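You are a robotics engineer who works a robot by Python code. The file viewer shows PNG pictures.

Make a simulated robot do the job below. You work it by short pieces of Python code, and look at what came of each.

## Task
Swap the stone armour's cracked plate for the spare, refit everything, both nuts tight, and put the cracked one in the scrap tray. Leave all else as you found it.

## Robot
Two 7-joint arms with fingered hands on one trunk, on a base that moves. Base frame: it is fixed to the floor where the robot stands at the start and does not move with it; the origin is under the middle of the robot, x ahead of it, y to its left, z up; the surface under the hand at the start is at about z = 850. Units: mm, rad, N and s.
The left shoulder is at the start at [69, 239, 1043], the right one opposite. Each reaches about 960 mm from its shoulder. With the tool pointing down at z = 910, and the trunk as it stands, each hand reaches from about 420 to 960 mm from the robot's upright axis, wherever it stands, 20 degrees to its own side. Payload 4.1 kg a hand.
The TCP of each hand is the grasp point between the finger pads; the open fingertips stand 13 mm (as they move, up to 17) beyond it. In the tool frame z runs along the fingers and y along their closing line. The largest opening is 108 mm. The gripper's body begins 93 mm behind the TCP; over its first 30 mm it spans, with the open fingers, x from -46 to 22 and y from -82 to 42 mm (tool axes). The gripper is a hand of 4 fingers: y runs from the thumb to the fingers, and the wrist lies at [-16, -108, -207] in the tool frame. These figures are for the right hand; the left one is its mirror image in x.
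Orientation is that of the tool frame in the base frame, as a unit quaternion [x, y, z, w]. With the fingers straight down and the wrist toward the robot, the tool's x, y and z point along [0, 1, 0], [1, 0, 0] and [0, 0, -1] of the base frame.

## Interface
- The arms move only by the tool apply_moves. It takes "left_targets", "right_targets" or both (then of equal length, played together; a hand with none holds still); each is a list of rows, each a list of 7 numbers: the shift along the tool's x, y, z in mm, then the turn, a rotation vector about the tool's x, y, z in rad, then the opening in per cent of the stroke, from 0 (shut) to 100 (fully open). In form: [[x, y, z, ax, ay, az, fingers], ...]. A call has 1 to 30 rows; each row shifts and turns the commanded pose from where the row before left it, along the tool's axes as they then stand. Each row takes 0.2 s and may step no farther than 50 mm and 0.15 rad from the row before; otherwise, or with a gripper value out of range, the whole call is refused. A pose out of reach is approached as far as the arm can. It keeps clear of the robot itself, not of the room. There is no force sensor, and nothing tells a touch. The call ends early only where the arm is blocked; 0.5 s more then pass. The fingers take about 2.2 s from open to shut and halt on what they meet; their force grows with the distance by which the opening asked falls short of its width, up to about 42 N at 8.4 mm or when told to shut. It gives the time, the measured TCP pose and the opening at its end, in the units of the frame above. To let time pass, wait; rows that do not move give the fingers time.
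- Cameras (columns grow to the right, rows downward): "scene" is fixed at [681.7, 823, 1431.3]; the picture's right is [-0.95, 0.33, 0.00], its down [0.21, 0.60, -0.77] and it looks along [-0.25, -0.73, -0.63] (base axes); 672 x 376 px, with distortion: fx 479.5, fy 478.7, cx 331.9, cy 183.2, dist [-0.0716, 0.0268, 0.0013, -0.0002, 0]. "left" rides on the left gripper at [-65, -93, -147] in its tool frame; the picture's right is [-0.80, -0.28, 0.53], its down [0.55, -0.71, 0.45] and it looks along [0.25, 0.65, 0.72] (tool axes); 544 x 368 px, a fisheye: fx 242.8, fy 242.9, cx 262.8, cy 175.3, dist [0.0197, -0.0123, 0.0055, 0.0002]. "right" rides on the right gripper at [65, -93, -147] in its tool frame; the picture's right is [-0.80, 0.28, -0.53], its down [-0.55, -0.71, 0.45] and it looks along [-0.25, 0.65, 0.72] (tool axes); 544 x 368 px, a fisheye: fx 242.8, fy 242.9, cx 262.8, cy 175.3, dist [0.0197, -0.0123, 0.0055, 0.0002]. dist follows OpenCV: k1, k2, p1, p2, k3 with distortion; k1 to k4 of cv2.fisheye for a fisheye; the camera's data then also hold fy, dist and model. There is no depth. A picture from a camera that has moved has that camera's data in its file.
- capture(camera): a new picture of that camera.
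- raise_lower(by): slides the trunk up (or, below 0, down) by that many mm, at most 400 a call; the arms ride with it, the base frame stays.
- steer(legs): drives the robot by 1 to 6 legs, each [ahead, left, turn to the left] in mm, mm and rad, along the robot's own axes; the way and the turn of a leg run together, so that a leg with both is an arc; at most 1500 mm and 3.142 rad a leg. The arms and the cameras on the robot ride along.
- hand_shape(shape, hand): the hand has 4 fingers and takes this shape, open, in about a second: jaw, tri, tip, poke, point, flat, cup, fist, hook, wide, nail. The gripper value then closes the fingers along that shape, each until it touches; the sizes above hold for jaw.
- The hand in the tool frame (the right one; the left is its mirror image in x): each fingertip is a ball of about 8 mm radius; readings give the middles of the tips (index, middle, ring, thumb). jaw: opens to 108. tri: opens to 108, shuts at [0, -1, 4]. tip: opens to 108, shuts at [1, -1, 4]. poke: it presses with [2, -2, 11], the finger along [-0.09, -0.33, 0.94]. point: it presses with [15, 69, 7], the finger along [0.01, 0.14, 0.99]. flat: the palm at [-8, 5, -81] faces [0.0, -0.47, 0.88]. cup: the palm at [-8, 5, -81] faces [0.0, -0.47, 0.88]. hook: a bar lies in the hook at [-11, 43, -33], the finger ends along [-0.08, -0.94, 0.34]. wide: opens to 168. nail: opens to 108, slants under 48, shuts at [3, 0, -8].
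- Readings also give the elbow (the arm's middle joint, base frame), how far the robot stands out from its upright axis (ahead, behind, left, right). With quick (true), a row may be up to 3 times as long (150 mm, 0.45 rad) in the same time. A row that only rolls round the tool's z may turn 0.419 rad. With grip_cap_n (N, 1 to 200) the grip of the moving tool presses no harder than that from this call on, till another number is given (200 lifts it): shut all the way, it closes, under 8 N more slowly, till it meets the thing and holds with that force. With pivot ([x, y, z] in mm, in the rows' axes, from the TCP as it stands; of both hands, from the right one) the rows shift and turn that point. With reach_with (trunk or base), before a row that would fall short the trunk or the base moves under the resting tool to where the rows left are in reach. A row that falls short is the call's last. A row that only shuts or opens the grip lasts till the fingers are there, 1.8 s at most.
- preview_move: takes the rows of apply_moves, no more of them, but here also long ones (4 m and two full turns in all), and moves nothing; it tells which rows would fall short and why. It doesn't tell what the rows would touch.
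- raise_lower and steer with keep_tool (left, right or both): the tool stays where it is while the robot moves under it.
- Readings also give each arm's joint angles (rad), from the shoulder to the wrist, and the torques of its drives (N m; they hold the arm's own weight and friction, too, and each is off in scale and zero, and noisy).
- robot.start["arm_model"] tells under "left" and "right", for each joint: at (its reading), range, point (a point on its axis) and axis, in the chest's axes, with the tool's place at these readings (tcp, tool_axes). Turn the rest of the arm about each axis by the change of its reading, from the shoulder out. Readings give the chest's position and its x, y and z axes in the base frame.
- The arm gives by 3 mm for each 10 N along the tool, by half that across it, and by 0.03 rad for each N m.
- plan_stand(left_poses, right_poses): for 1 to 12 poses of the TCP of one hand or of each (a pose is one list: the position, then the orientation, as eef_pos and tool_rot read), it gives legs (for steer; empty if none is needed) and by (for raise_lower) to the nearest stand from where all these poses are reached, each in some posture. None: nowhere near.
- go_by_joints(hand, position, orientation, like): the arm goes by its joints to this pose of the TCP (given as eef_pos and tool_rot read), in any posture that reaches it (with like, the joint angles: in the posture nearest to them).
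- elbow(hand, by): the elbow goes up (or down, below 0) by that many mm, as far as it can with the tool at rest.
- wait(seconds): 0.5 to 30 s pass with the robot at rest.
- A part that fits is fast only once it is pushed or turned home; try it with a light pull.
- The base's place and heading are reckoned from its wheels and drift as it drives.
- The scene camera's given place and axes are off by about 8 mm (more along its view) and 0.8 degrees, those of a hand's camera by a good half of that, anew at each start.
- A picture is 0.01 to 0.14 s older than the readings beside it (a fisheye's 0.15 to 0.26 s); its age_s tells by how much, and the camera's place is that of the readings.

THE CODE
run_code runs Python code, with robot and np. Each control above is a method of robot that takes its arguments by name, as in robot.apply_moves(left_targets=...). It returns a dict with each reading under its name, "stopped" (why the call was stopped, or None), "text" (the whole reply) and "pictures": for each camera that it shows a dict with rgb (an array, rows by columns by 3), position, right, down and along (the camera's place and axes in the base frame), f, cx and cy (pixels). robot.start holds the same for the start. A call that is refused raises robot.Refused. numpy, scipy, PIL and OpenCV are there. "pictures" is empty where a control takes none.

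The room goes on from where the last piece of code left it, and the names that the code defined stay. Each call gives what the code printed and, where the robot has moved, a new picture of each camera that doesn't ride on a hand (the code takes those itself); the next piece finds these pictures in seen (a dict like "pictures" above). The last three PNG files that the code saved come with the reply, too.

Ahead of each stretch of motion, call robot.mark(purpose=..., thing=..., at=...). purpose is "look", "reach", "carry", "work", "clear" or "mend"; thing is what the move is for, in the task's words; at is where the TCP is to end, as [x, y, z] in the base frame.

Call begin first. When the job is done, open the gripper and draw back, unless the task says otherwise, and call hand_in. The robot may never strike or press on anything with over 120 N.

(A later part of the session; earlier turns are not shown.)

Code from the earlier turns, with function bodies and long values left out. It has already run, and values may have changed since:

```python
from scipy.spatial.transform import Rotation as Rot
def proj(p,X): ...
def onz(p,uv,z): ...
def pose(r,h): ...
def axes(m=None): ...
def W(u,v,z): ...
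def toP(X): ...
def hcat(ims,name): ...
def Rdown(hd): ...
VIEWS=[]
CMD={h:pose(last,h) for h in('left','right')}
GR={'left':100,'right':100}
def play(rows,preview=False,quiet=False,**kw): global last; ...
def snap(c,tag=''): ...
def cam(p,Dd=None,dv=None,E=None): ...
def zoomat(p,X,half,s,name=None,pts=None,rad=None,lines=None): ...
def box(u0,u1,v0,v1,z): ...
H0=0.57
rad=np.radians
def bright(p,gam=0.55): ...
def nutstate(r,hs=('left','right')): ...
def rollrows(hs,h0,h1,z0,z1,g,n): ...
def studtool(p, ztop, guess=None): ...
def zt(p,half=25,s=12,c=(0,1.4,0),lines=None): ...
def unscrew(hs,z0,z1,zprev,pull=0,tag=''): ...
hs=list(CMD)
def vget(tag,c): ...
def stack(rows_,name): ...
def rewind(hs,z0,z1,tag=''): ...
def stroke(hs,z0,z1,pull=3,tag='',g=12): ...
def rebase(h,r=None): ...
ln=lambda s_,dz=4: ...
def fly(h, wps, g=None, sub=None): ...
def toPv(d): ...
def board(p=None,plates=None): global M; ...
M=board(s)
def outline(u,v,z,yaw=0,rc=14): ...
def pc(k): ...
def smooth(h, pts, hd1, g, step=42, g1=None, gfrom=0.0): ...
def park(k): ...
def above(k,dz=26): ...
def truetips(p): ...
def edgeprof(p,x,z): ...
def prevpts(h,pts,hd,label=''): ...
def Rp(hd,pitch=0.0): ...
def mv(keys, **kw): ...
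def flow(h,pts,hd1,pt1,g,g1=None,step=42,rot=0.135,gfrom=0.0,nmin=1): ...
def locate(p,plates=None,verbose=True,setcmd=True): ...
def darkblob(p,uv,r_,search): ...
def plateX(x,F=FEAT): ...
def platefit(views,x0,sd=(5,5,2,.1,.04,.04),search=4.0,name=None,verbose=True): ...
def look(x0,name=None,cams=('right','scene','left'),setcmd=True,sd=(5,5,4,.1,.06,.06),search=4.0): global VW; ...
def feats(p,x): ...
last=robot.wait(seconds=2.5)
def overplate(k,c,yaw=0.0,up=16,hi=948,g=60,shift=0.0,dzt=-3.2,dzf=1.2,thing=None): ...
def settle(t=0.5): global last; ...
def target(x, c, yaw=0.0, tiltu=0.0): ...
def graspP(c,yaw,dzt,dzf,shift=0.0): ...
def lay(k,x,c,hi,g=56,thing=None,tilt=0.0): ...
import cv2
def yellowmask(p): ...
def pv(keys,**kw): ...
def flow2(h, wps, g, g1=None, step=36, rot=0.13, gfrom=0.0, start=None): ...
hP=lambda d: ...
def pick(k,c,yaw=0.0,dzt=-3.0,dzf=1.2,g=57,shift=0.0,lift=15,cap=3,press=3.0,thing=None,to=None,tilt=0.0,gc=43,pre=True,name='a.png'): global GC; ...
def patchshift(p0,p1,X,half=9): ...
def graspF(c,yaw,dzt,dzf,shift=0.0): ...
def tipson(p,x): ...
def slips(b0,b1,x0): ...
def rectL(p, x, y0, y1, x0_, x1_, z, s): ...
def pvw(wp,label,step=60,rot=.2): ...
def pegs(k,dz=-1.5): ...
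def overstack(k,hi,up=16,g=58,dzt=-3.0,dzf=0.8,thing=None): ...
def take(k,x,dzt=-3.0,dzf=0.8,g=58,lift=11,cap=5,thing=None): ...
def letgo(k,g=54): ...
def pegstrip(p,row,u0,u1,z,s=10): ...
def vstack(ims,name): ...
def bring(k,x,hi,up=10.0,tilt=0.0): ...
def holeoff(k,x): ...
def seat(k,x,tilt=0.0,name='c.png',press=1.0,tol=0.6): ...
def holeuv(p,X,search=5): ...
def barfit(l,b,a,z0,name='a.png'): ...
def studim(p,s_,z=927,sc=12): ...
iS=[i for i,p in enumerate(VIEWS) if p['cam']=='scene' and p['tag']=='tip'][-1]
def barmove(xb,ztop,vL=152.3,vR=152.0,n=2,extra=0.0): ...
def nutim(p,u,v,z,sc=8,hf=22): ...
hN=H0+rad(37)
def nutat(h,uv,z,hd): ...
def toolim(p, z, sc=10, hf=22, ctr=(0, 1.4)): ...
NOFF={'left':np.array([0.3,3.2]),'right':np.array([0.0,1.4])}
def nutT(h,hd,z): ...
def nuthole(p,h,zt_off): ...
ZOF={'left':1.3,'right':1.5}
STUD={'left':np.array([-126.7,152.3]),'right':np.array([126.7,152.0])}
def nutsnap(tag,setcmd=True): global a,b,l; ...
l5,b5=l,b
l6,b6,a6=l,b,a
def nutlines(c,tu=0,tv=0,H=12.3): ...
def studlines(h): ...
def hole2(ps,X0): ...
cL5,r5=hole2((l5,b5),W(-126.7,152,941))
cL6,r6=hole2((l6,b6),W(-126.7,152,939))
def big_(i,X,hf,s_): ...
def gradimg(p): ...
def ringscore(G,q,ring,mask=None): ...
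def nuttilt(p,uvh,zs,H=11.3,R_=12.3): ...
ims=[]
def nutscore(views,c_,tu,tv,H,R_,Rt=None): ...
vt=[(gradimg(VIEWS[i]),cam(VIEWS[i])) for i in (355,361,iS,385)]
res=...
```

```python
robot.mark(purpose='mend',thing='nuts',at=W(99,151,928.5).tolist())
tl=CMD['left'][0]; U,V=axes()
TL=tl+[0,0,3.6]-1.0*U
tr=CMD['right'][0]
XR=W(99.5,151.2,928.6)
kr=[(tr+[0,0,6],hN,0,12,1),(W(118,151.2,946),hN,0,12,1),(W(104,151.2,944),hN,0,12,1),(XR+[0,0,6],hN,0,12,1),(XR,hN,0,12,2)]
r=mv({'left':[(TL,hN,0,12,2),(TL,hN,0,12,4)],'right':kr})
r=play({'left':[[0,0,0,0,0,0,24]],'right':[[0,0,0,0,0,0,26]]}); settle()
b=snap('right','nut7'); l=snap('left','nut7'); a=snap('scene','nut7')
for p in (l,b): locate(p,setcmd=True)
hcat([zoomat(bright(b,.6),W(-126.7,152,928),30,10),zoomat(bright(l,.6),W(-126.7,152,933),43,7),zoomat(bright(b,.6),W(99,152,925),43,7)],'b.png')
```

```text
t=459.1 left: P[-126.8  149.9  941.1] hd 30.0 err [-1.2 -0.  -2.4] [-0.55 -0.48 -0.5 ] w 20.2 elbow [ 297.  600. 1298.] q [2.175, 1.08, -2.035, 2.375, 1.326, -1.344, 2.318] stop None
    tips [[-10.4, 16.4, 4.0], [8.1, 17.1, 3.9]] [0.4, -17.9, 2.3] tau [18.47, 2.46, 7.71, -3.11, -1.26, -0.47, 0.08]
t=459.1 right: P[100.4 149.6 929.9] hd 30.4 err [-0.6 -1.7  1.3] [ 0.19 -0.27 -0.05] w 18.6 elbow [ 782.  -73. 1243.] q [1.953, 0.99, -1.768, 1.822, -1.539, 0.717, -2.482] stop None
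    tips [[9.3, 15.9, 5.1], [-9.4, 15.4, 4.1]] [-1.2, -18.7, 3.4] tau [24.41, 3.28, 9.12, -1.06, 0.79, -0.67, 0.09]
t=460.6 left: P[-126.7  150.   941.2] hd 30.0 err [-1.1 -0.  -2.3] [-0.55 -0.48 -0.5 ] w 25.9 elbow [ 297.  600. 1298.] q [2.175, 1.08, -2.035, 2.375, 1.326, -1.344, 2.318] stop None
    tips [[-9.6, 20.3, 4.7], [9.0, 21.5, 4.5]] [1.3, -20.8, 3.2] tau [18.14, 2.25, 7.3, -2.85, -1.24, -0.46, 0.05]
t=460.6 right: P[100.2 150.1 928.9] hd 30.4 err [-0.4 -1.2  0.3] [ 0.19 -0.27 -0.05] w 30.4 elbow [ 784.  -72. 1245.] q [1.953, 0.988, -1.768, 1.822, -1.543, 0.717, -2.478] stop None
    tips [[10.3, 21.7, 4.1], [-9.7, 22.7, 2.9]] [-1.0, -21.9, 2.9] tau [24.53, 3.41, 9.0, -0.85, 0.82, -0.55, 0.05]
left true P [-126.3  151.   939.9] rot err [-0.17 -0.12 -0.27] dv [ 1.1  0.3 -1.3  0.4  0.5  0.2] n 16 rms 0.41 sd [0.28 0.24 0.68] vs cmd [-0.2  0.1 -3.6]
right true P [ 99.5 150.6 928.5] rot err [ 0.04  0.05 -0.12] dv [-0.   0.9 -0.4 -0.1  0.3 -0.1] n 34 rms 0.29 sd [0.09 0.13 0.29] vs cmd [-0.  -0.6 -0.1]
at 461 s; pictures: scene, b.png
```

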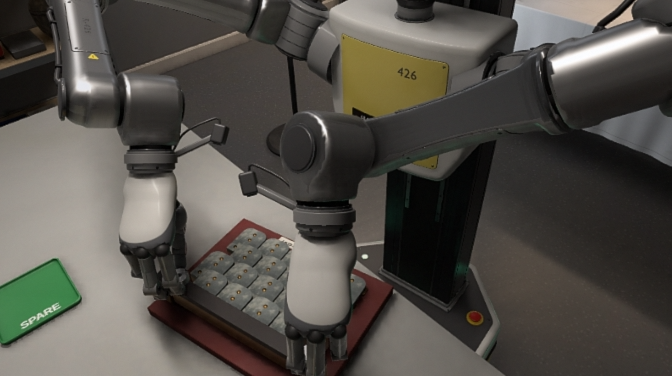

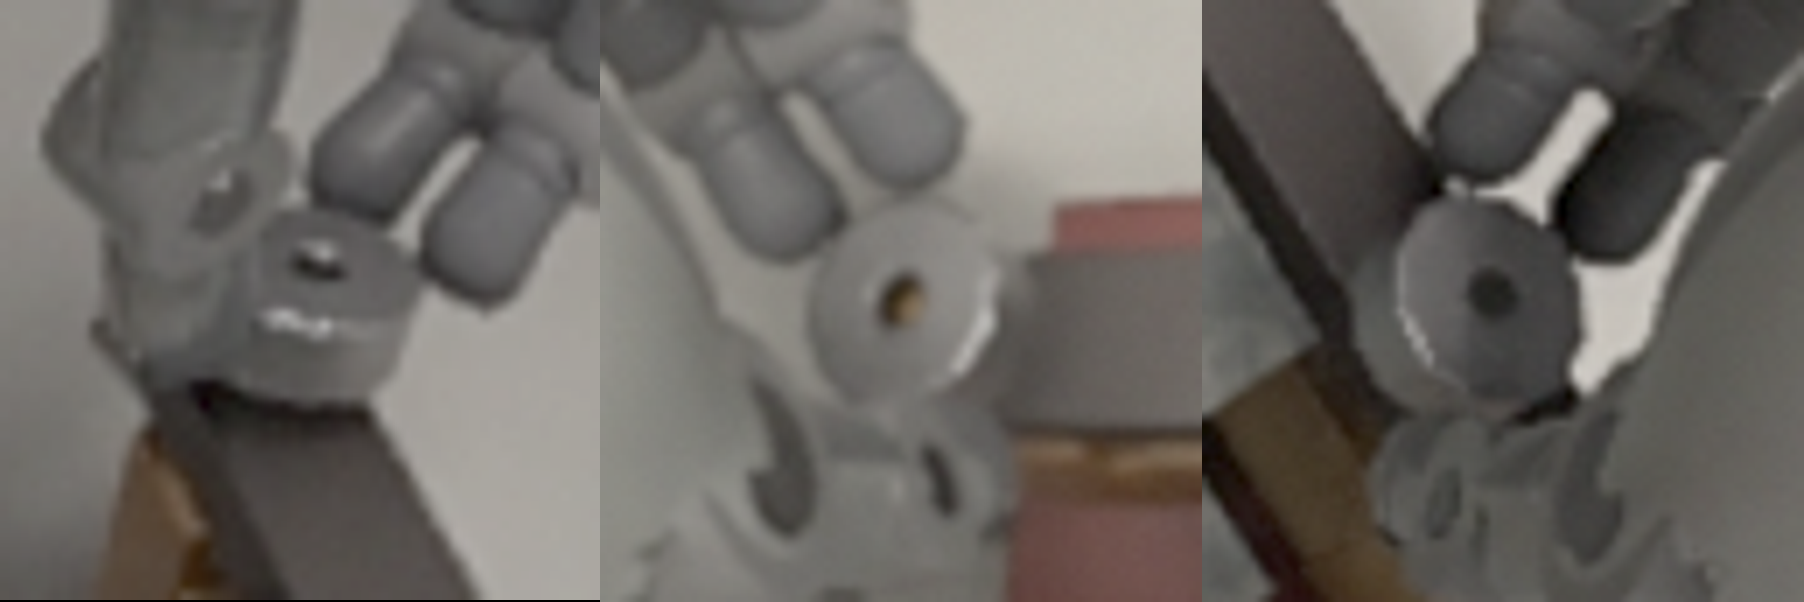

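```python
l7,b7=l,b
def nutfit(ps,c0,H=10,R_=12,free=(1,1,1),rng=3.0):
    vv=[(gradimg(p),cam(p)) for p in ps]; c=np.array(c0,float)
    for st in (1.0,.35):
        g=[np.arange(-3,4)*st if f else [0] for f in free]
        c=max([(nutscore(vv,c+[a_,b_,d_],0,0,H,R_),tuple(c+[a_,b_,d_])) for a_ in g[0] for b_ in g[1] for d_ in g[2]])[1]; c=np.array(c)
    return c
cL=nutfit((l7,b7),(-126.7,152.3,932)); print('left',cL.round(2),nutfit((l7,b7),(-126.7,152.3,932),free=(0,0,1)).round(2),hole2((l7,b7),W(*cL)))
for z in (925.3,926.5,928):
    print(z,toP(onz(cam(b7),holeuv(b7,W(99,152,z)),z)[0]).round(2))
cR=toP(onz(cam(b7),holeuv(b7,W(99,152,926.5)),926.5)[0])
hcat([zoomat(bright(b7,.6),W(*cL),24,12,lines=nutlines(cL,0,0,10)+studlines('left')),zoomat(bright(l7,.6),W(*cL),32,9,lines=nutlines(cL,0,0,10)+studlines('left')),zoomat(bright(b7,.6),W(*cR),32,9,lines=nutlines(cR,0,0,10)+[box(-140,140,141,163,915.3)])],'a.png')
```

```text
left [-126.05  152.65  932.95] [-126.7   152.3   932.65] (array([-128.67,  153.04,  931.57]), [[0.2, -0.3], [-0.2, -0.1]])
925.3 [ 97.55 151.28 925.3 ]
926.5 [ 97.48 150.4  926.5 ]
928 [ 97.4  149.29 928.  ]
at 461 s; pictures: a.png
```

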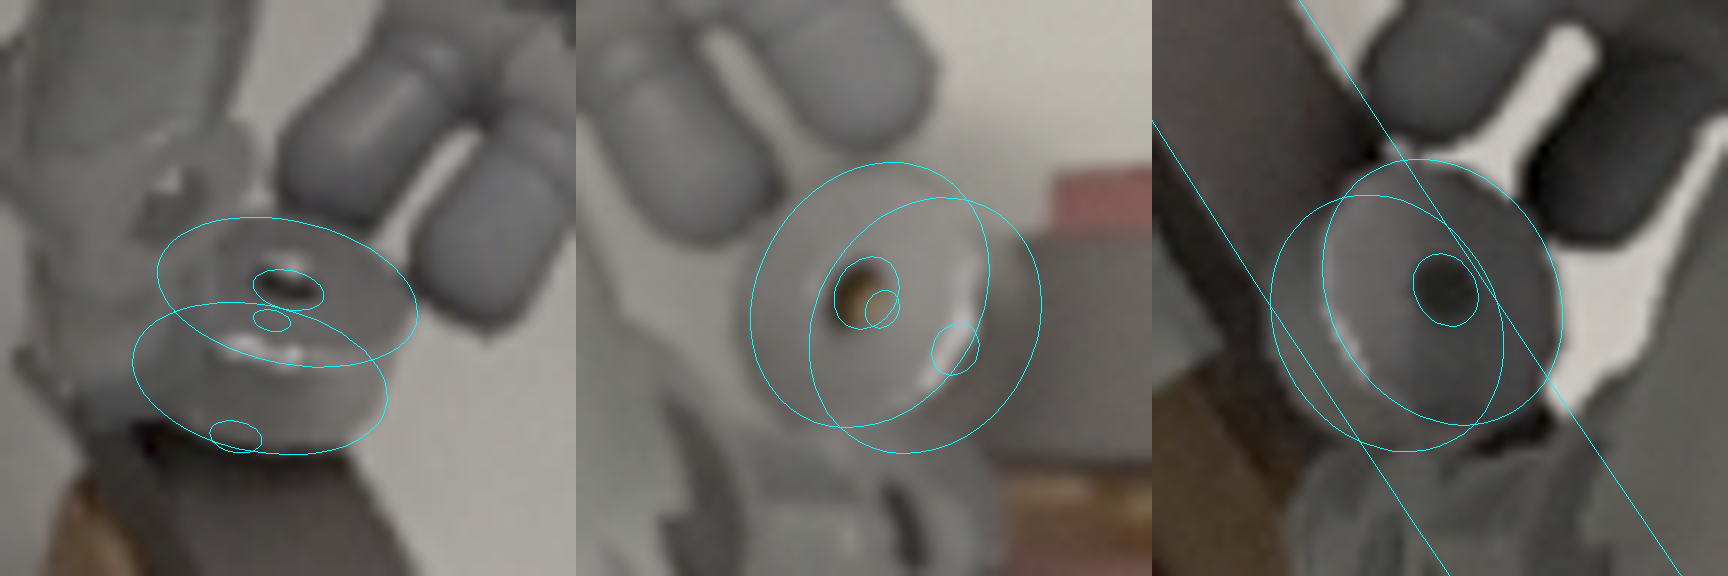

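```python
XR=nutat('right',(97.5,149.5),928.0,hN)
r=mv({'right':[(XR,hN,0,26,1)]},quiet=True)
r=play({'right':[[0,0,0,0,0,0,12]]},grip_cap_n=8,quiet=True); settle()
b8_=snap('right','nut8'); locate(b8_); t,R=b8_['tool']; zt_=t[2]-928.3
cR=onz(cam(b8_),holeuv(b8_,W(97.5,149.5,928.3)),928.3)[0]; NOFF['right']=(R.T@(cR-t))[:2]; ZOF['right']=zt_; print(toP(cR),NOFF,zt_)
robot.mark(purpose='carry',thing='right nut',at=nutT('right',hN,941).tolist())
X=nutT('right',hN,945.5)
r=mv({'right':[(t+[0,0,15],hN,0,12,1),(t+(X-t)*.35+[0,0,16],hN,0,12,1),(X+[0,0,3]-4*U,hN,0,12,1),(X,hN,0,12,2)]},quiet=True); settle()
def rnut(tag):
    global b
    b=snap('right',tag); locate(b); n_=nuthole(b,'right',ZOF['right']); print('  nut',n_.round(2),'off',(n_[:2]-STUD['right']).round(2),last['right_width']); return n_
nR=rnut('nut9')
hcat([toolim(b8_,zt_,ctr=NOFF['right']),toolim(b,zt_,ctr=NOFF['right'])],'a.png')
```

```text
right true P [ 98.9 148.5 927.5] rot err [ 0.03  0.07 -0.13] dv [ 0.   1.4 -0.5 -0.1  0.3 -0.1] n 34 rms 0.30 sd [0.09 0.13 0.28] vs cmd [ 0.7  0.2 -0.5]
[ 97.13 148.65 928.3 ] {'left': array([0.3, 3.2]), 'right': array([1.46, 1.04])} -0.8203018408062235
right true P [128.2 152.4 945. ] rot err [-0.07  0.08  0.38] dv [-0.3  1.5 -1.4 -0.1  0.2 -0.2] n 34 rms 0.25 sd [0.12 0.17 0.36] vs cmd [-0.2  0.5 -0.5]
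  nut [126.86 152.14 945.87] off [0.16 0.14] 16.8
at 465 s; pictures: scene, a.png
```

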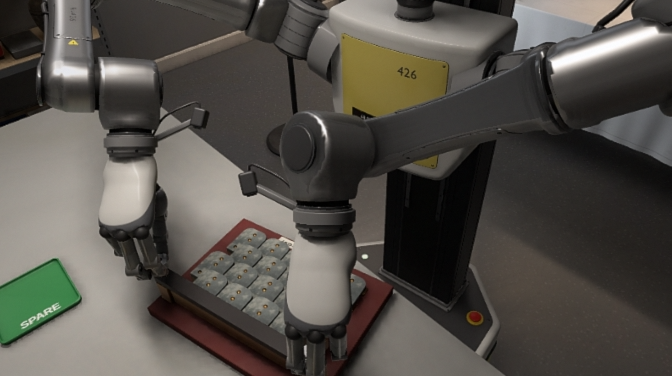

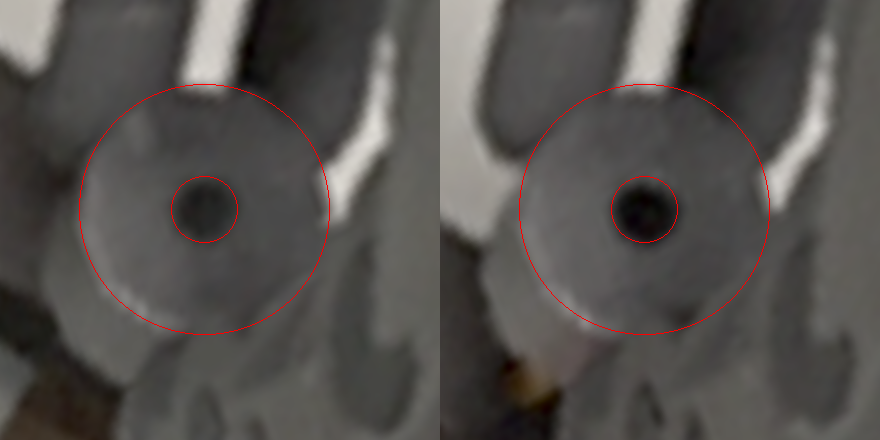

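```python
def tiltfit(p,c_):
    vv=[(gradimg(p),cam(p))]
    rr=sorted([(nutscore(vv,c_,tu,tv,10,12),tu,tv) for tu in range(-20,21,2) for tv in range(-20,21,2)],reverse=True); return np.round(rr[:3],2).tolist()
print(tiltfit(b,nR),tiltfit(b8_,toP(cR)))
X=CMD['right'][0]+[0,0,-5.0]
r=mv({'right':[(X,hN,0,12,3)]},quiet=True); settle()
b9=b; nR=rnut('nut10'); print(tiltfit(b,nR))
hcat([toolim(b9,zt_,ctr=NOFF['right']),toolim(b,zt_,ctr=NOFF['right'])],'a.png')
```

```text
[[7.66, 6.0, 6.0], [7.62, 4.0, 4.0], [7.61, 6.0, 8.0]] [[7.93, 4.0, 2.0], [7.91, 4.0, 0.0], [7.86, 6.0, 2.0]]
right true P [128.3 152.  940.3] rot err [-0.04  0.08 -0.13] dv [ 1.1  0.7 -0.9 -0.1  0.3 -0.1] n 34 rms 0.26 sd [0.11 0.16 0.34] vs cmd [ 0.1 -0.3  0.3]
  nut [126.81 151.78 941.14] off [ 0.11 -0.22] 17.0
[[7.9, 6.0, 6.0], [7.79, 4.0, 6.0], [7.75, 2.0, 6.0]]
at 467 s; pictures: scene, a.png
```

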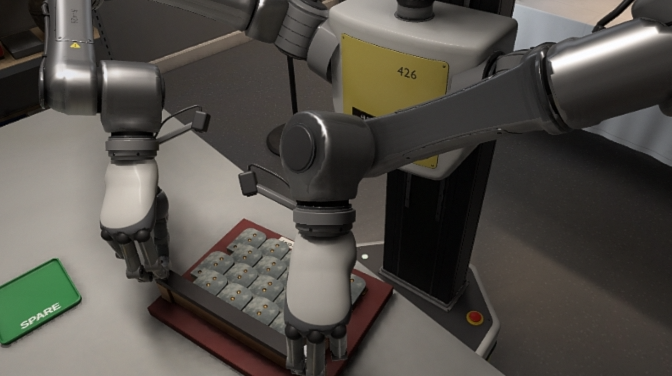

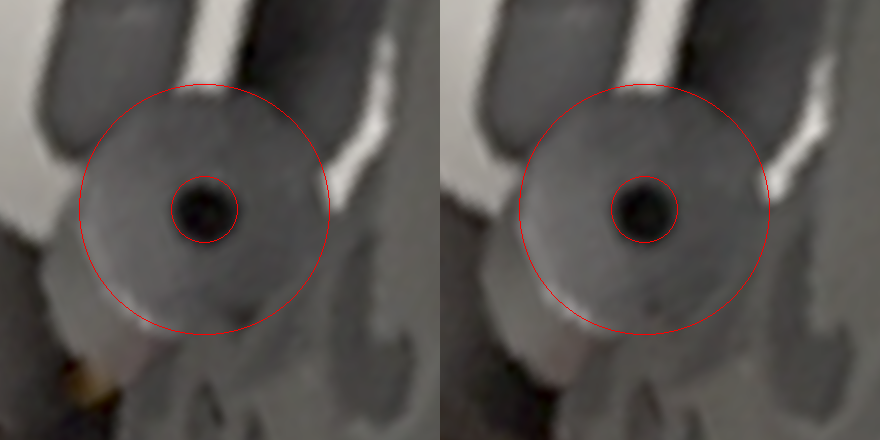

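```python
X=CMD['right'][0]+[0,0,-3.0]
r=mv({'right':[(X,hN,0,12,2)]}); settle()
b10=b; nR=rnut('nut11'); print(tiltfit(b,nR))
hcat([toolim(b10,zt_,ctr=NOFF['right']),toolim(b,zt_,ctr=NOFF['right'])],'a.png')
```

```text
t=467.9 right: P[128.5 151.8 938.2] hd 30.3 err [-0.  -0.3  0.9] [ 0.19 -0.27 -0.17] w 15.9 elbow [ 786.  -98. 1242.] q [1.939, 1.058, -1.77, 1.826, -1.492, 0.717, -2.576] stop None
    tips [[10.4, 17.5, 4.1], [-8.9, 14.9, 3.6]] [0.4, -17.1, 3.2] tau [24.58, 2.92, 9.31, 0.43, 1.12, -0.59, 0.12]
right true P [128.  152.1 936.6] rot err [-0.06  0.07 -0.14] dv [-0.1  0.5 -1.7 -0.2  0.4 -0.1] n 34 rms 0.26 sd [0.1  0.15 0.33] vs cmd [-0.3  0.  -0.7]
  nut [126.33 151.68 937.39] off [-0.37 -0.32] 15.9
[[7.98, 6.0, 2.0], [7.9, 6.0, 6.0], [7.89, 6.0, 0.0]]
at 468 s; pictures: scene, a.png
```

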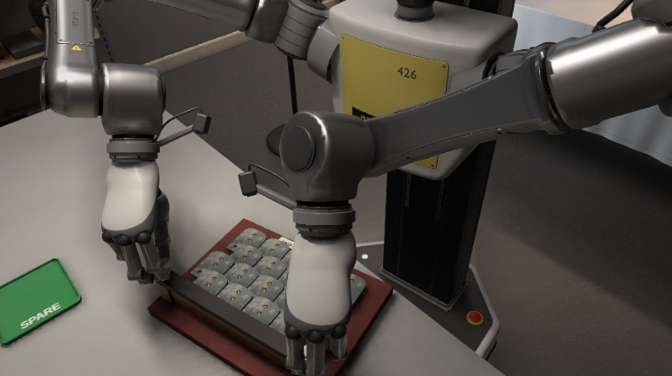

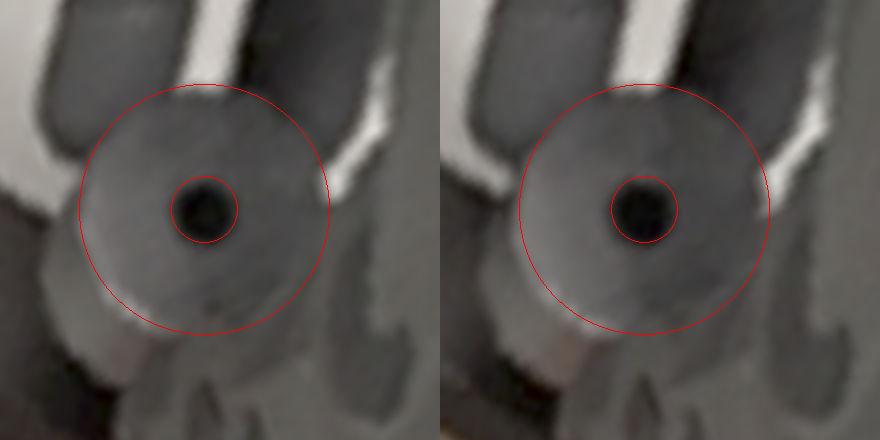

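```python
NOFF={'left':np.array([0.0,2.0]),'right':np.array([0.6,1.3])}
def nutT(h,hd,z):
    R=Rdown(hd); return W(*STUD[h],z)-R[:,:2]@NOFF[h]
def roll(h0,h1,z0,z1,g,n,hh=None):
    z0=z0 if isinstance(z0,dict) else {h:z0 for h in hs}; z1=z1 if isinstance(z1,dict) else {h:z1 for h in hs}
    return {h:[(nutT(h,H0+rad(h0+(h1-h0)*i/n),z0[h]+(z1[h]-z0[h])*i/n),H0+rad(h0+(h1-h0)*i/n),0.0,g,1) for i in range(1,n+1)] for h in (hh or hs)}
robot.mark(purpose='carry',thing='right nut',at=nutT('right',hN,933).tolist())
r=mv({'right':[(nutT('right',hN,933.0),hN,0,12,2)],'left':[(nutT('left',hN,938),hN,0,30,2)]},quiet=True)
r=play({'right':[[0,0,0,0,0,0,28]],'left':[[0,0,0,0,0,0,30]]},quiet=True)
robot.mark(purpose='work',thing='nuts',at=nutT('right',H0+rad(-203),931).tolist())
r=mv({h:[(nutT(h,hN,932.0),hN,0,GR[h],2)] for h in hs},quiet=True)
r=play({h:[[0,0,0,0,0,0,12]] for h in hs},grip_cap_n=9); settle()
def nutlook(tag,name='a.png',setcmd=False):
    global b,l,a
    b=snap('right',tag); l=snap('left',tag); a=snap('scene',tag); ims=[]; out={}
    for p in (l,b):
        h=p['cam']; res=locate(p,setcmd=setcmd,verbose=False)
        if res is None: p['tool']=pose(last,h)
        t,R=p['tool']; vv=[(gradimg(p),cam(p))]
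        zs=np.arange(925,937,.25); z=zs[np.argmax([nutscore(vv,(*STUD[h],z),0,0,10,12) for z in zs])]; out[h]=z
        print(h,'loc' if res is not None else 'raw','TCP',toP(t).round(1),'stud in tool',(R.T@(W(*STUD[h],z)-t)).round(1),'top',z,'w',last[h+'_width'],'t7',last[h+'_joint torques'][6])
        ims.append(zoomat(bright(p,.6),W(*STUD[h],z-3),38,7,lines=nutlines((*STUD[h],z),0,0,10)[:1]))
    hcat(ims,name); board(a); return out
zz=nutlook('n0')
print(pv(roll(37,-203,931.5,930.3,12,20),quick=True))
```

```text
t=473.6 left: P[-126.2  149.7  931.4] hd 30.5 err [-1.  -0.2 -0.6] [-0.78 -0.44  0.06] w 21.1 elbow [ 299.  602. 1296.] q [2.157, 1.073, -2.04, 2.382, 1.307, -1.347, 2.344] stop None
    tips [[-9.7, 18.4, 4.2], [8.9, 16.6, 4.9]] [-0.4, -16.0, 2.5] tau [19.22, 1.99, 7.95, -2.59, -1.3, -0.24, 0.06]
t=473.6 right: P[128.5 151.4 934.3] hd 30.4 err [ 0.6 -0.3  2.3] [-0.1  -0.56 -0.05] w 17.6 elbow [ 785. -100. 1244.] q [1.939, 1.056, -1.773, 1.831, -1.511, 0.716, -2.562] stop None
    tips [[10.4, 18.3, 4.8], [-8.9, 17.6, 3.6]] [0.3, -17.3, 2.8] tau [24.4, 2.75, 9.68, -0.15, 1.22, -0.55, 0.13]
left loc TCP [-126.8  150.1  931.4] stud in tool [-1.2  1.8 -1.1] top 932.5 w 21.1 t7 0.09
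right loc TCP [128.3 151.8 932.5] stud in tool [1.3 1.  0.4] top 932.0 w 17.5 t7 0.1
board shift [-0.37  0.04] 0.03 20
every row is in reach
at 474 s; pictures: scene, a.png
```

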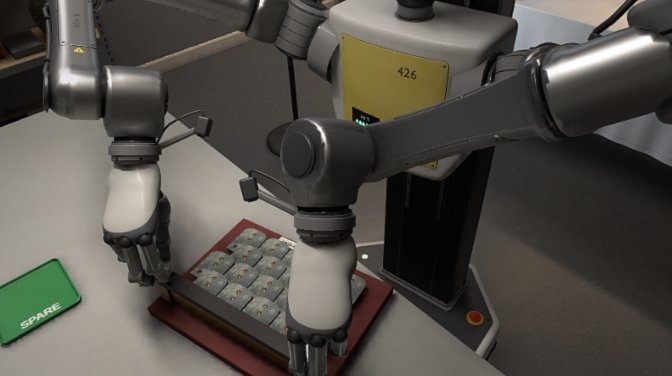

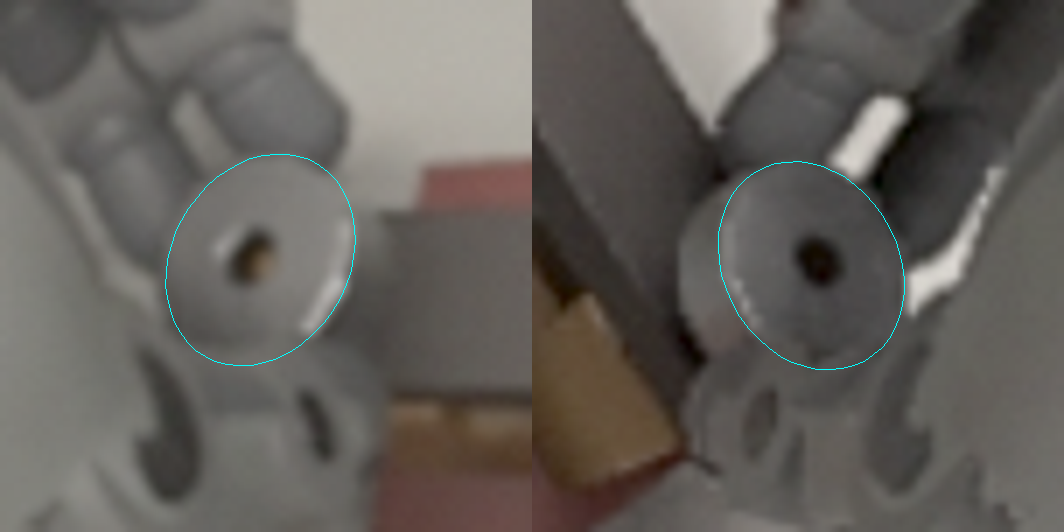

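```python
r=mv(roll(37,-203,{'left':931.0,'right':931.0},{'left':930.2,'right':930.2},12,20),quick=True); settle()
zz=nutlook('n1')
```

```text
t=478.8 left: P[-125.8  152.8  932.1] hd -209.6 err [-1.1 -0.7  1.9] [-0.68 -0.63 -0.09] w 19.5 elbow [ 396.  610. 1195.] q [1.801, 0.869, -1.534, 1.637, 2.335, -1.93, -2.407] stop None
    tips [[-9.6, 17.1, 4.1], [10.4, 15.3, 3.7]] [0.3, -16.0, 2.6] tau [24.73, 7.64, 8.81, -2.23, -0.84, -0.86, 0.16]
t=478.8 right: P[126.4 153.8 932.6] hd -209.5 err [0.  0.6 2.4] [-0.54 -0.29 -0.  ] w 18.0 elbow [ 772.   45. 1216.] q [1.936, 0.653, -2.101, 1.152, -0.318, 1.585, 0.892] stop None
    tips [[9.0, 16.4, 4.2], [-9.7, 15.4, 4.3]] [0.3, -17.3, 2.8] tau [28.09, 7.17, 5.79, -1.49, 0.86, 1.28, 0.28]
left loc TCP [-126.   153.2  930.5] stud in tool [-0.2  1.1 -2.3] top 932.75 w 19.5 t7 0.16
right loc TCP [126.  153.7 933.7] stud in tool [1.4 1.1 1.2] top 932.5 w 17.8 t7 0.24
board shift [-0.12 -0.42] 0.17 8
at 479 s; pictures: scene, a.png
```

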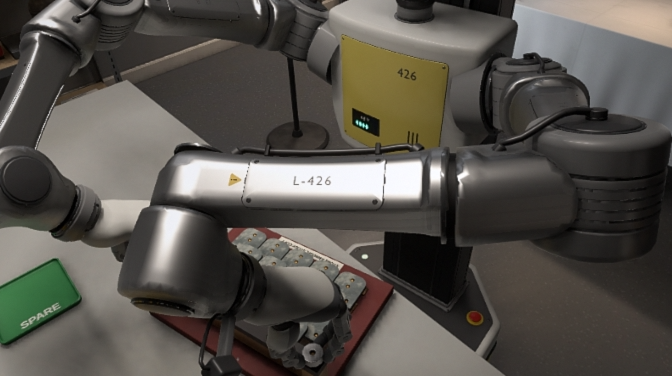

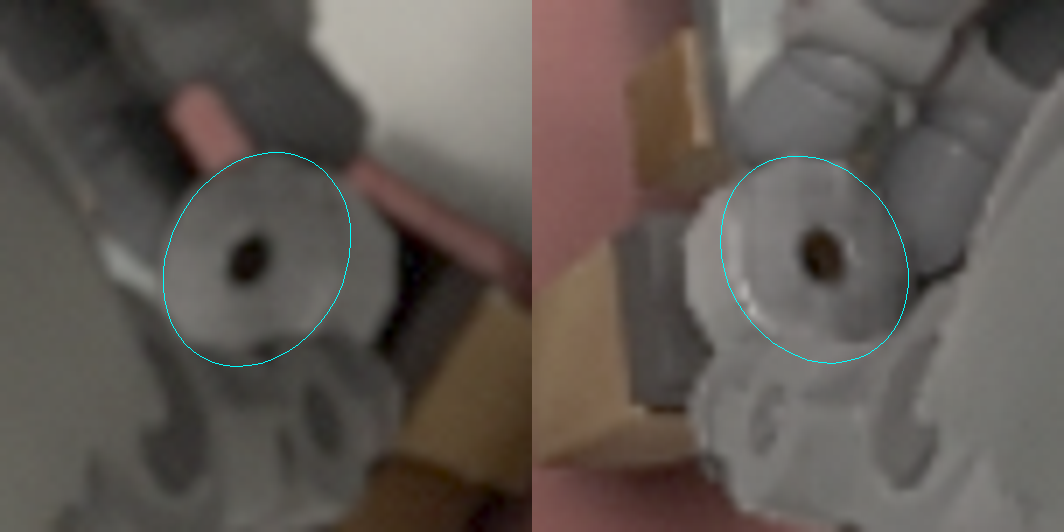

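```python
def back(z0,z1,g=30,hh=None):
    hh=hh or hs
    r=play({h:[[0,0,0,0,0,0,g]] for h in hh},quiet=True)
    r=mv(roll(-203,37,z0,z1,g,12,hh),quick=True,quiet=True)
def grab(cap=9,g=12,hh=None):
    r=play({h:[[0,0,0,0,0,0,g]] for h in (hh or hs)},grip_cap_n=cap,quiet=True)
SEQ={}
SEQ['n1']=(l,b,a); SEQ['n0']=tuple([p for p in VIEWS if p['tag']=='n0' and p['cam']==c_][0] for c_ in ('left','right','scene'))
back(930.2,930.8); grab(); 
zz=nutlook('n2','a.png'); SEQ['n2']=(l,b,a)
ok=all(15<last[h+'_width']<24 for h in hs)
if ok:
    r=mv(roll(37,-203,930.4,929.5,12,20),quick=True); settle()
    zz=nutlook('n3','b.png'); SEQ['n3']=(l,b,a)
    print(patchshift(SEQ['n1'][2],a,W(-126.7,152.3,932),5))
    hcat([zoomat(bright(SEQ[k_][2],.7),W(-126.7,152.3,928),18,12) for k_ in ('n1','n3')],'c.png')
```

```text
left loc TCP [-125.6  151.7  930.4] stud in tool [ 0.7  1.1 -1.9] top 932.25 w 21.1 t7 0.07
right loc TCP [128.4 152.9 931.6] stud in tool [1.9 0.1 0.1] top 931.5 w 17.8 t7 0.05
board shift [-0.43 -0.36] 0.18 20
t=491.4 left: P[-127.9  153.8  930.9] hd -209.7 err [-1.6  1.5  1.4] [-0.77 -0.55 -0.16] w 19.1 elbow [ 393.  606. 1203.] q [1.817, 0.866, -1.566, 1.634, 2.342, -1.916, -2.424] stop None
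    tips [[-9.7, 15.5, 4.3], [9.2, 16.2, 4.3]] [-0.5, -16.6, 2.9] tau [24.62, 7.28, 8.36, -2.66, -1.07, -0.33, 0.12]
t=491.4 right: P[125.7 152.6 933.4] hd -209.7 err [-1.4  0.4  3.9] [-0.22 -0.26 -0.16] w 16.7 elbow [ 772.   47. 1216.] q [1.936, 0.654, -2.103, 1.159, -0.316, 1.578, 0.89] stop None
    tips [[9.8, 15.5, 4.8], [-10.0, 14.8, 4.0]] [0.1, -17.6, 2.9] tau [28.71, 7.47, 5.43, -2.53, 1.16, 1.71, 0.29]
left loc TCP [-126.7  152.6  929.6] stud in tool [ 0.1  0.3 -1.9] top 931.5 w 18.8 t7 0.1
right loc TCP [125.7 152.5 933.2] stud in tool [ 1.1 -0.1  1.5] top 931.75 w 18.2 t7 0.34
board shift [-0.29  0.09] 0.08 8
(array([-0.5 ,  0.75]), -1.5018855265291058, 0.9844865202903748)
at 492 s; pictures: scene, a.png, b.png, c.png
```

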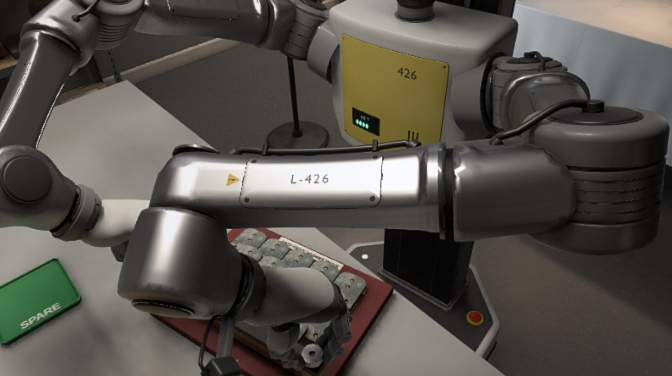

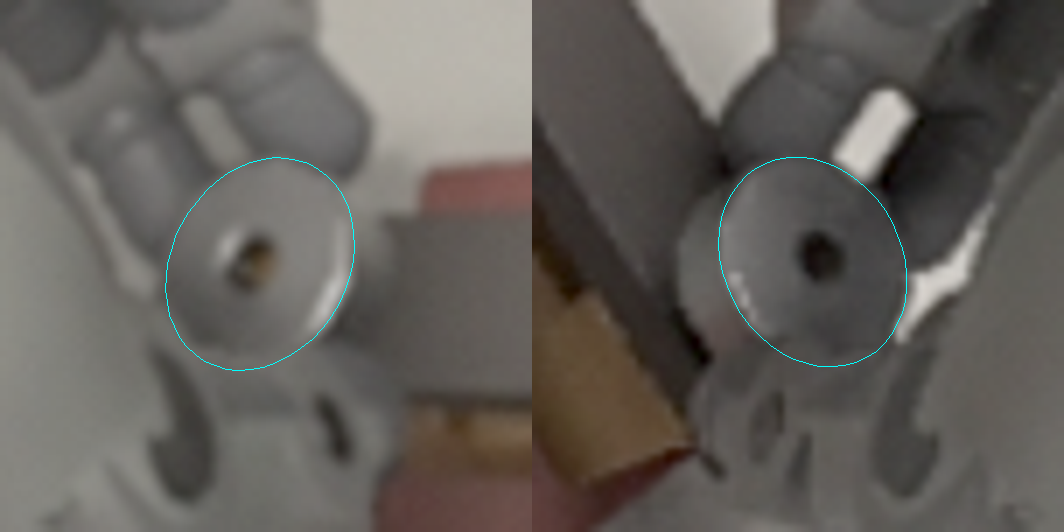

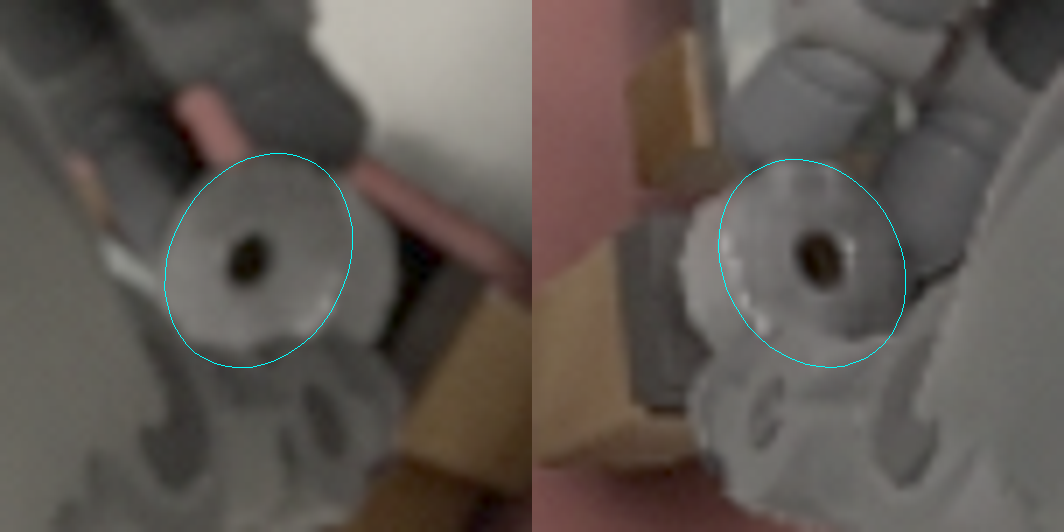

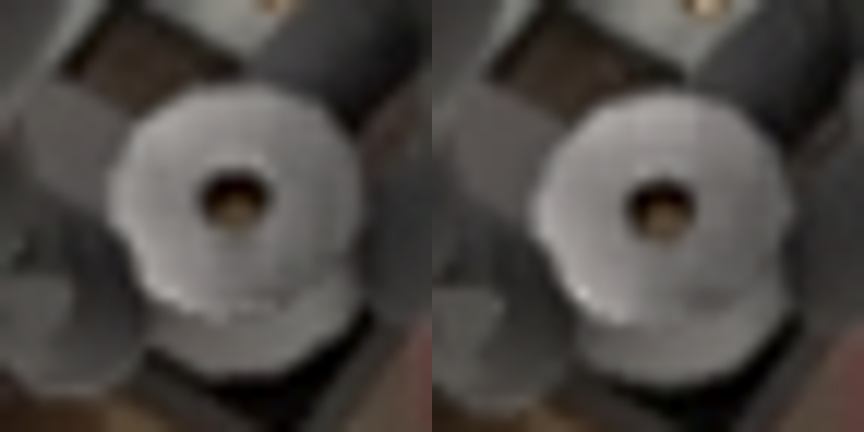

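```python
def stroke(i,zs,ze,cap=9,g=12,name='b.png'):
    global zz
    zb={h:toP(CMD[h][0])[2] for h in hs}
    back(zb,zs); grab(cap,g)
    if not all(14<last[h+'_width']<25 for h in hs): print('grip off',last['left_width'],last['right_width']); return False
    r=mv(roll(37,-203,zs,ze,g,20),quick=True,quiet=True); settle()
    print('stroke',i,r['stopped']); zz=nutlook('n%d'%i,name); SEQ[i]=(l,b,a)
    print('  left nut vs stroke 1',patchshift(SEQ['n1'][2],a,W(-126.7,152.3,932),5))
    m=board(a)
    return all(13<last[h+'_width']<25 for h in hs) and (m is None or np.linalg.norm(m[:2]-M[:2])<3)
ok=stroke(3,{'left':930.6,'right':929.8},{'left':929.8,'right':927.8},name='a.png')
if ok: ok=stroke(4,{'left':930.4,'right':929.3},{'left':929.6,'right':927.2})
hcat([zoomat(bright(SEQ[k_][2],.7),W(-126.7,152.3,928),18,12) for k_ in ('n1','n3',3,4) if k_ in SEQ],'c.png')
```

```text
stroke 3 None
left loc TCP [-125.9  152.4  931.2] stud in tool [-0.7  0.5 -0. ] top 931.25 w 19.9 t7 0.16
right loc TCP [125.9 152.6 931.9] stud in tool [1.  0.1 0.4] top 931.5 w 18.9 t7 0.33
board shift [-0.22 -0.4 ] 0.26 8
  left nut vs stroke 1 (array([0.5, 0.5]), -1.2117319170720897, 0.9704288840293884)
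board shift [-0.22 -0.4 ] 0.26 8
stroke 4 None
left loc TCP [-126.6  152.7  932.7] stud in tool [0.1 0.4 2.4] top 930.25 w 20.2 t7 0.21
right loc TCP [126.1 152.9 930.3] stud in tool [ 0.9  0.5 -0.7] top 931.0 w 18.9 t7 0.16
board shift [-0.24 -0.57] 0.31 8
  left nut vs stroke 1 (array([1.  , 0.75]), -1.8807403454239402, 0.95529705286026)
board shift [-0.24 -0.57] 0.31 8
at 516 s; pictures: scene, a.png, b.png, c.png
```

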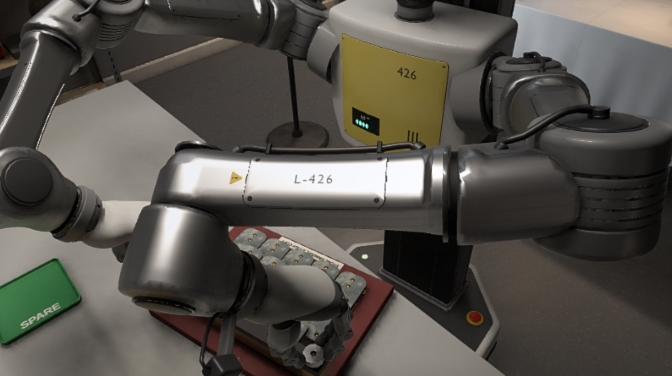

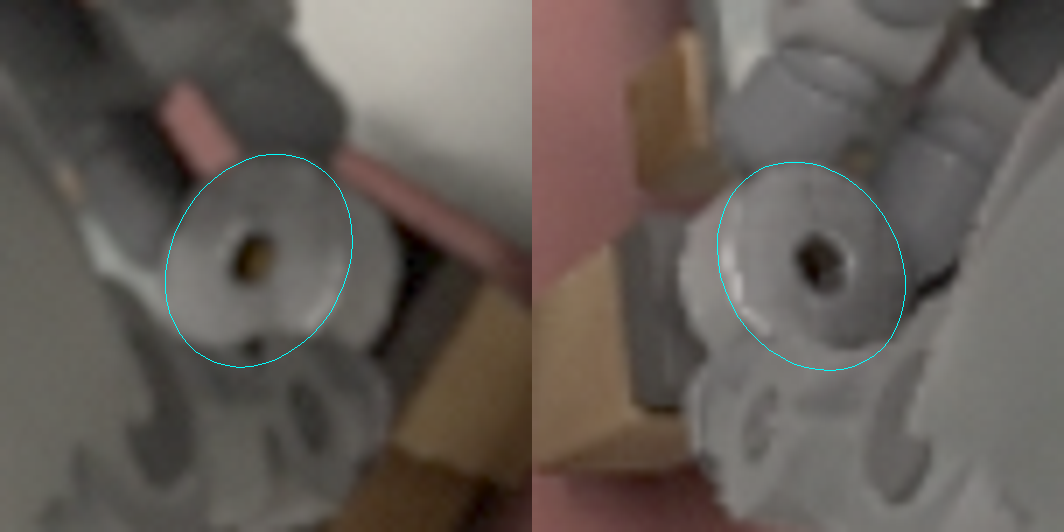

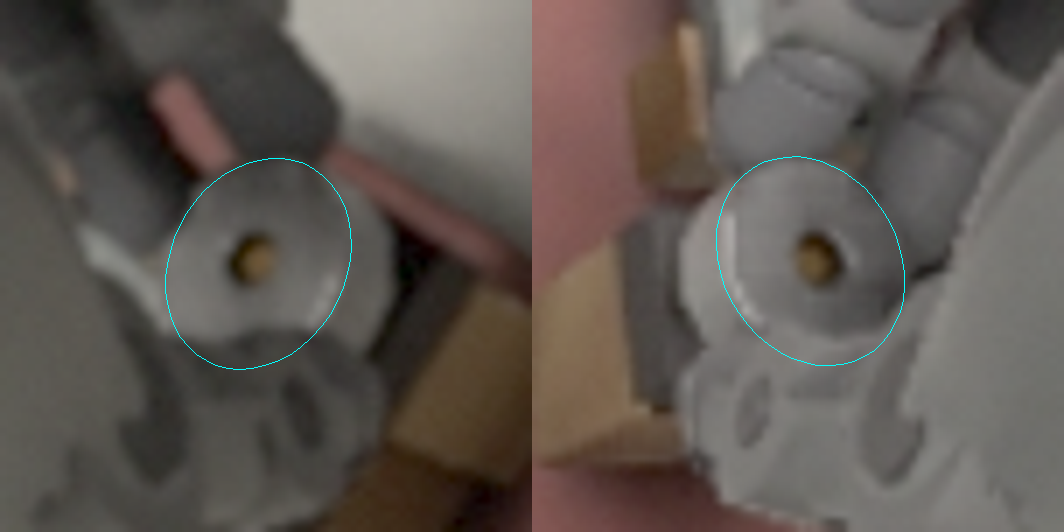

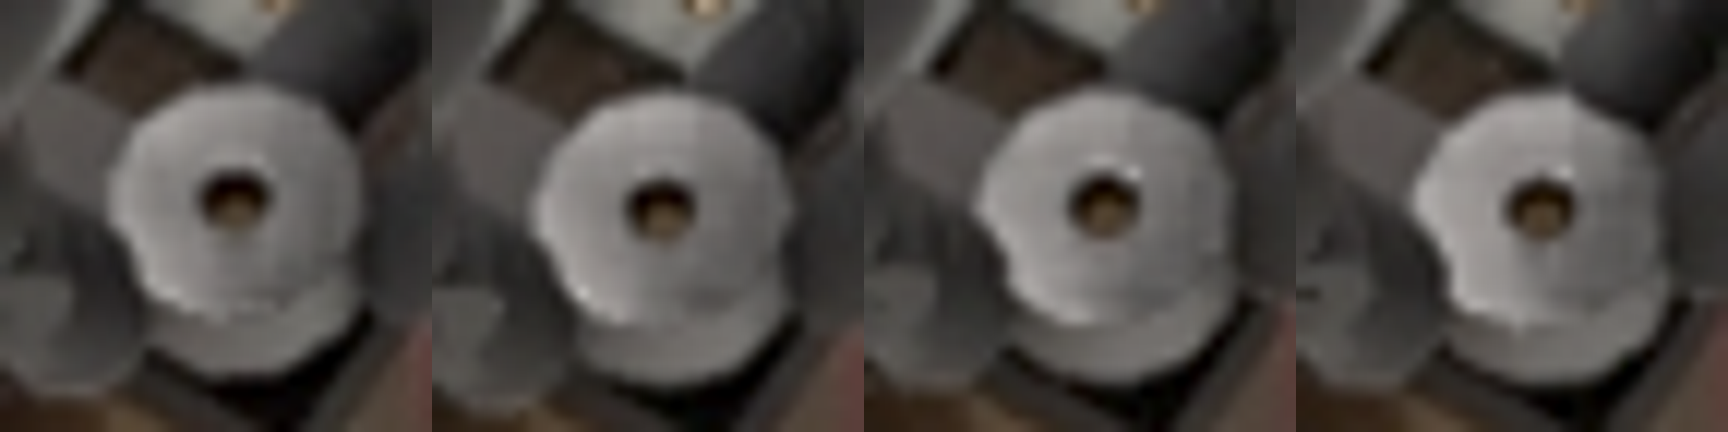

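```python
print({h:toP(pose(last,h)[0]).round(1) for h in hs})
def stroke(i,zs,ze,cap=9,g=12,name='b.png',h1=-203):
    global zz
    zb={h:toP(CMD[h][0])[2] for h in hs}
    back(zb,zs); settle()
    for h in hs: locate(snap(h,'rb'),setcmd=True)
    if max(np.linalg.norm(CMD[h][0]-nutT(h,hN,zs[h])) for h in hs)>1.2:
        r=mv({h:[(nutT(h,hN,zs[h]),hN,0,26,2)] for h in hs},quiet=True)
    grab(cap,g)
    print('  grip',[(toP(pose(last,h)[0]).round(1).tolist(),last[h+'_width']) for h in hs])
    SEQ[i,0]=(snap('left','g'),snap('right','g'))
    if not all(14<last[h+'_width']<25 for h in hs): print('grip off',last['left_width'],last['right_width']); return False
    r=mv(roll(37,h1,zs,ze,g,int(np.ceil((37-h1)/12))),quick=True,quiet=True); settle()
    print('stroke',i,r['stopped'],[(toP(pose(last,h)[0]).round(1).tolist(),last[h+'_joint torques']) for h in hs]); zz=nutlook('n%d'%i,name); SEQ[i]=(l,b,a)
    print('  left nut vs stroke 1',patchshift(SEQ['n1'][2],a,W(-126.7,152.3,932),5))
    return all(13<last[h+'_width']<25 for h in hs)
ok=stroke(5,{'left':929.8,'right':929.8},{'left':928.6,'right':927.8},name='a.png')
hcat([zoomat(bright(SEQ[k_][2],.7),W(-126.7,152.3,928),18,12) for k_ in ('n1',3,4,5) if k_ in SEQ],'c.png')
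```

```text
{'left': array([-127.4,  151.5,  932.2]), 'right': array([125.1, 153.4, 930.1])}
left true P [-126.7  149.9  933.2] rot err [-0.28 -0.28 -0.31] dv [ 0.7  0.4 -0.2  0.2  0.5 -0.1] n 16 rms 0.40 sd [0.24 0.18 0.59] vs cmd [-1.  -0.7  3.4]
right true P [128.7 152.  931.2] rot err [-0.1  -0.13 -0.03] dv [-1.6 -0.6 -1.  -0.1  0.2 -0.3] n 34 rms 0.27 sd [0.09 0.15 0.33] vs cmd [0.8 0.9 1.4]
  grip [([-127.1, 150.0, 928.4], 20.7), ([128.2, 150.4, 930.1], 21.2)]
stroke 5 None [([-127.6, 153.7, 927.5], [23.72, 6.92, 8.9, -2.66, -0.93, -0.32, 0.09]), ([126.2, 153.0, 928.5], [28.04, 6.63, 5.74, -1.12, 1.21, 1.24, 0.14])]
left loc TCP [-127.   153.3  927.5] stud in tool [ 0.8  0.7 -3. ] top 930.5 w 20.8 t7 0.09
right loc TCP [126.1 152.9 929.8] stud in tool [ 1.   0.5 -0.2] top 930.0 w 21.6 t7 0.14
board shift [-0.18 -0.66] 0.24 8
  left nut vs stroke 1 (array([0.75, 1.  ]), -2.3603213643283736, 0.9263380765914917)
at 528 s; pictures: scene, a.png, c.png
```

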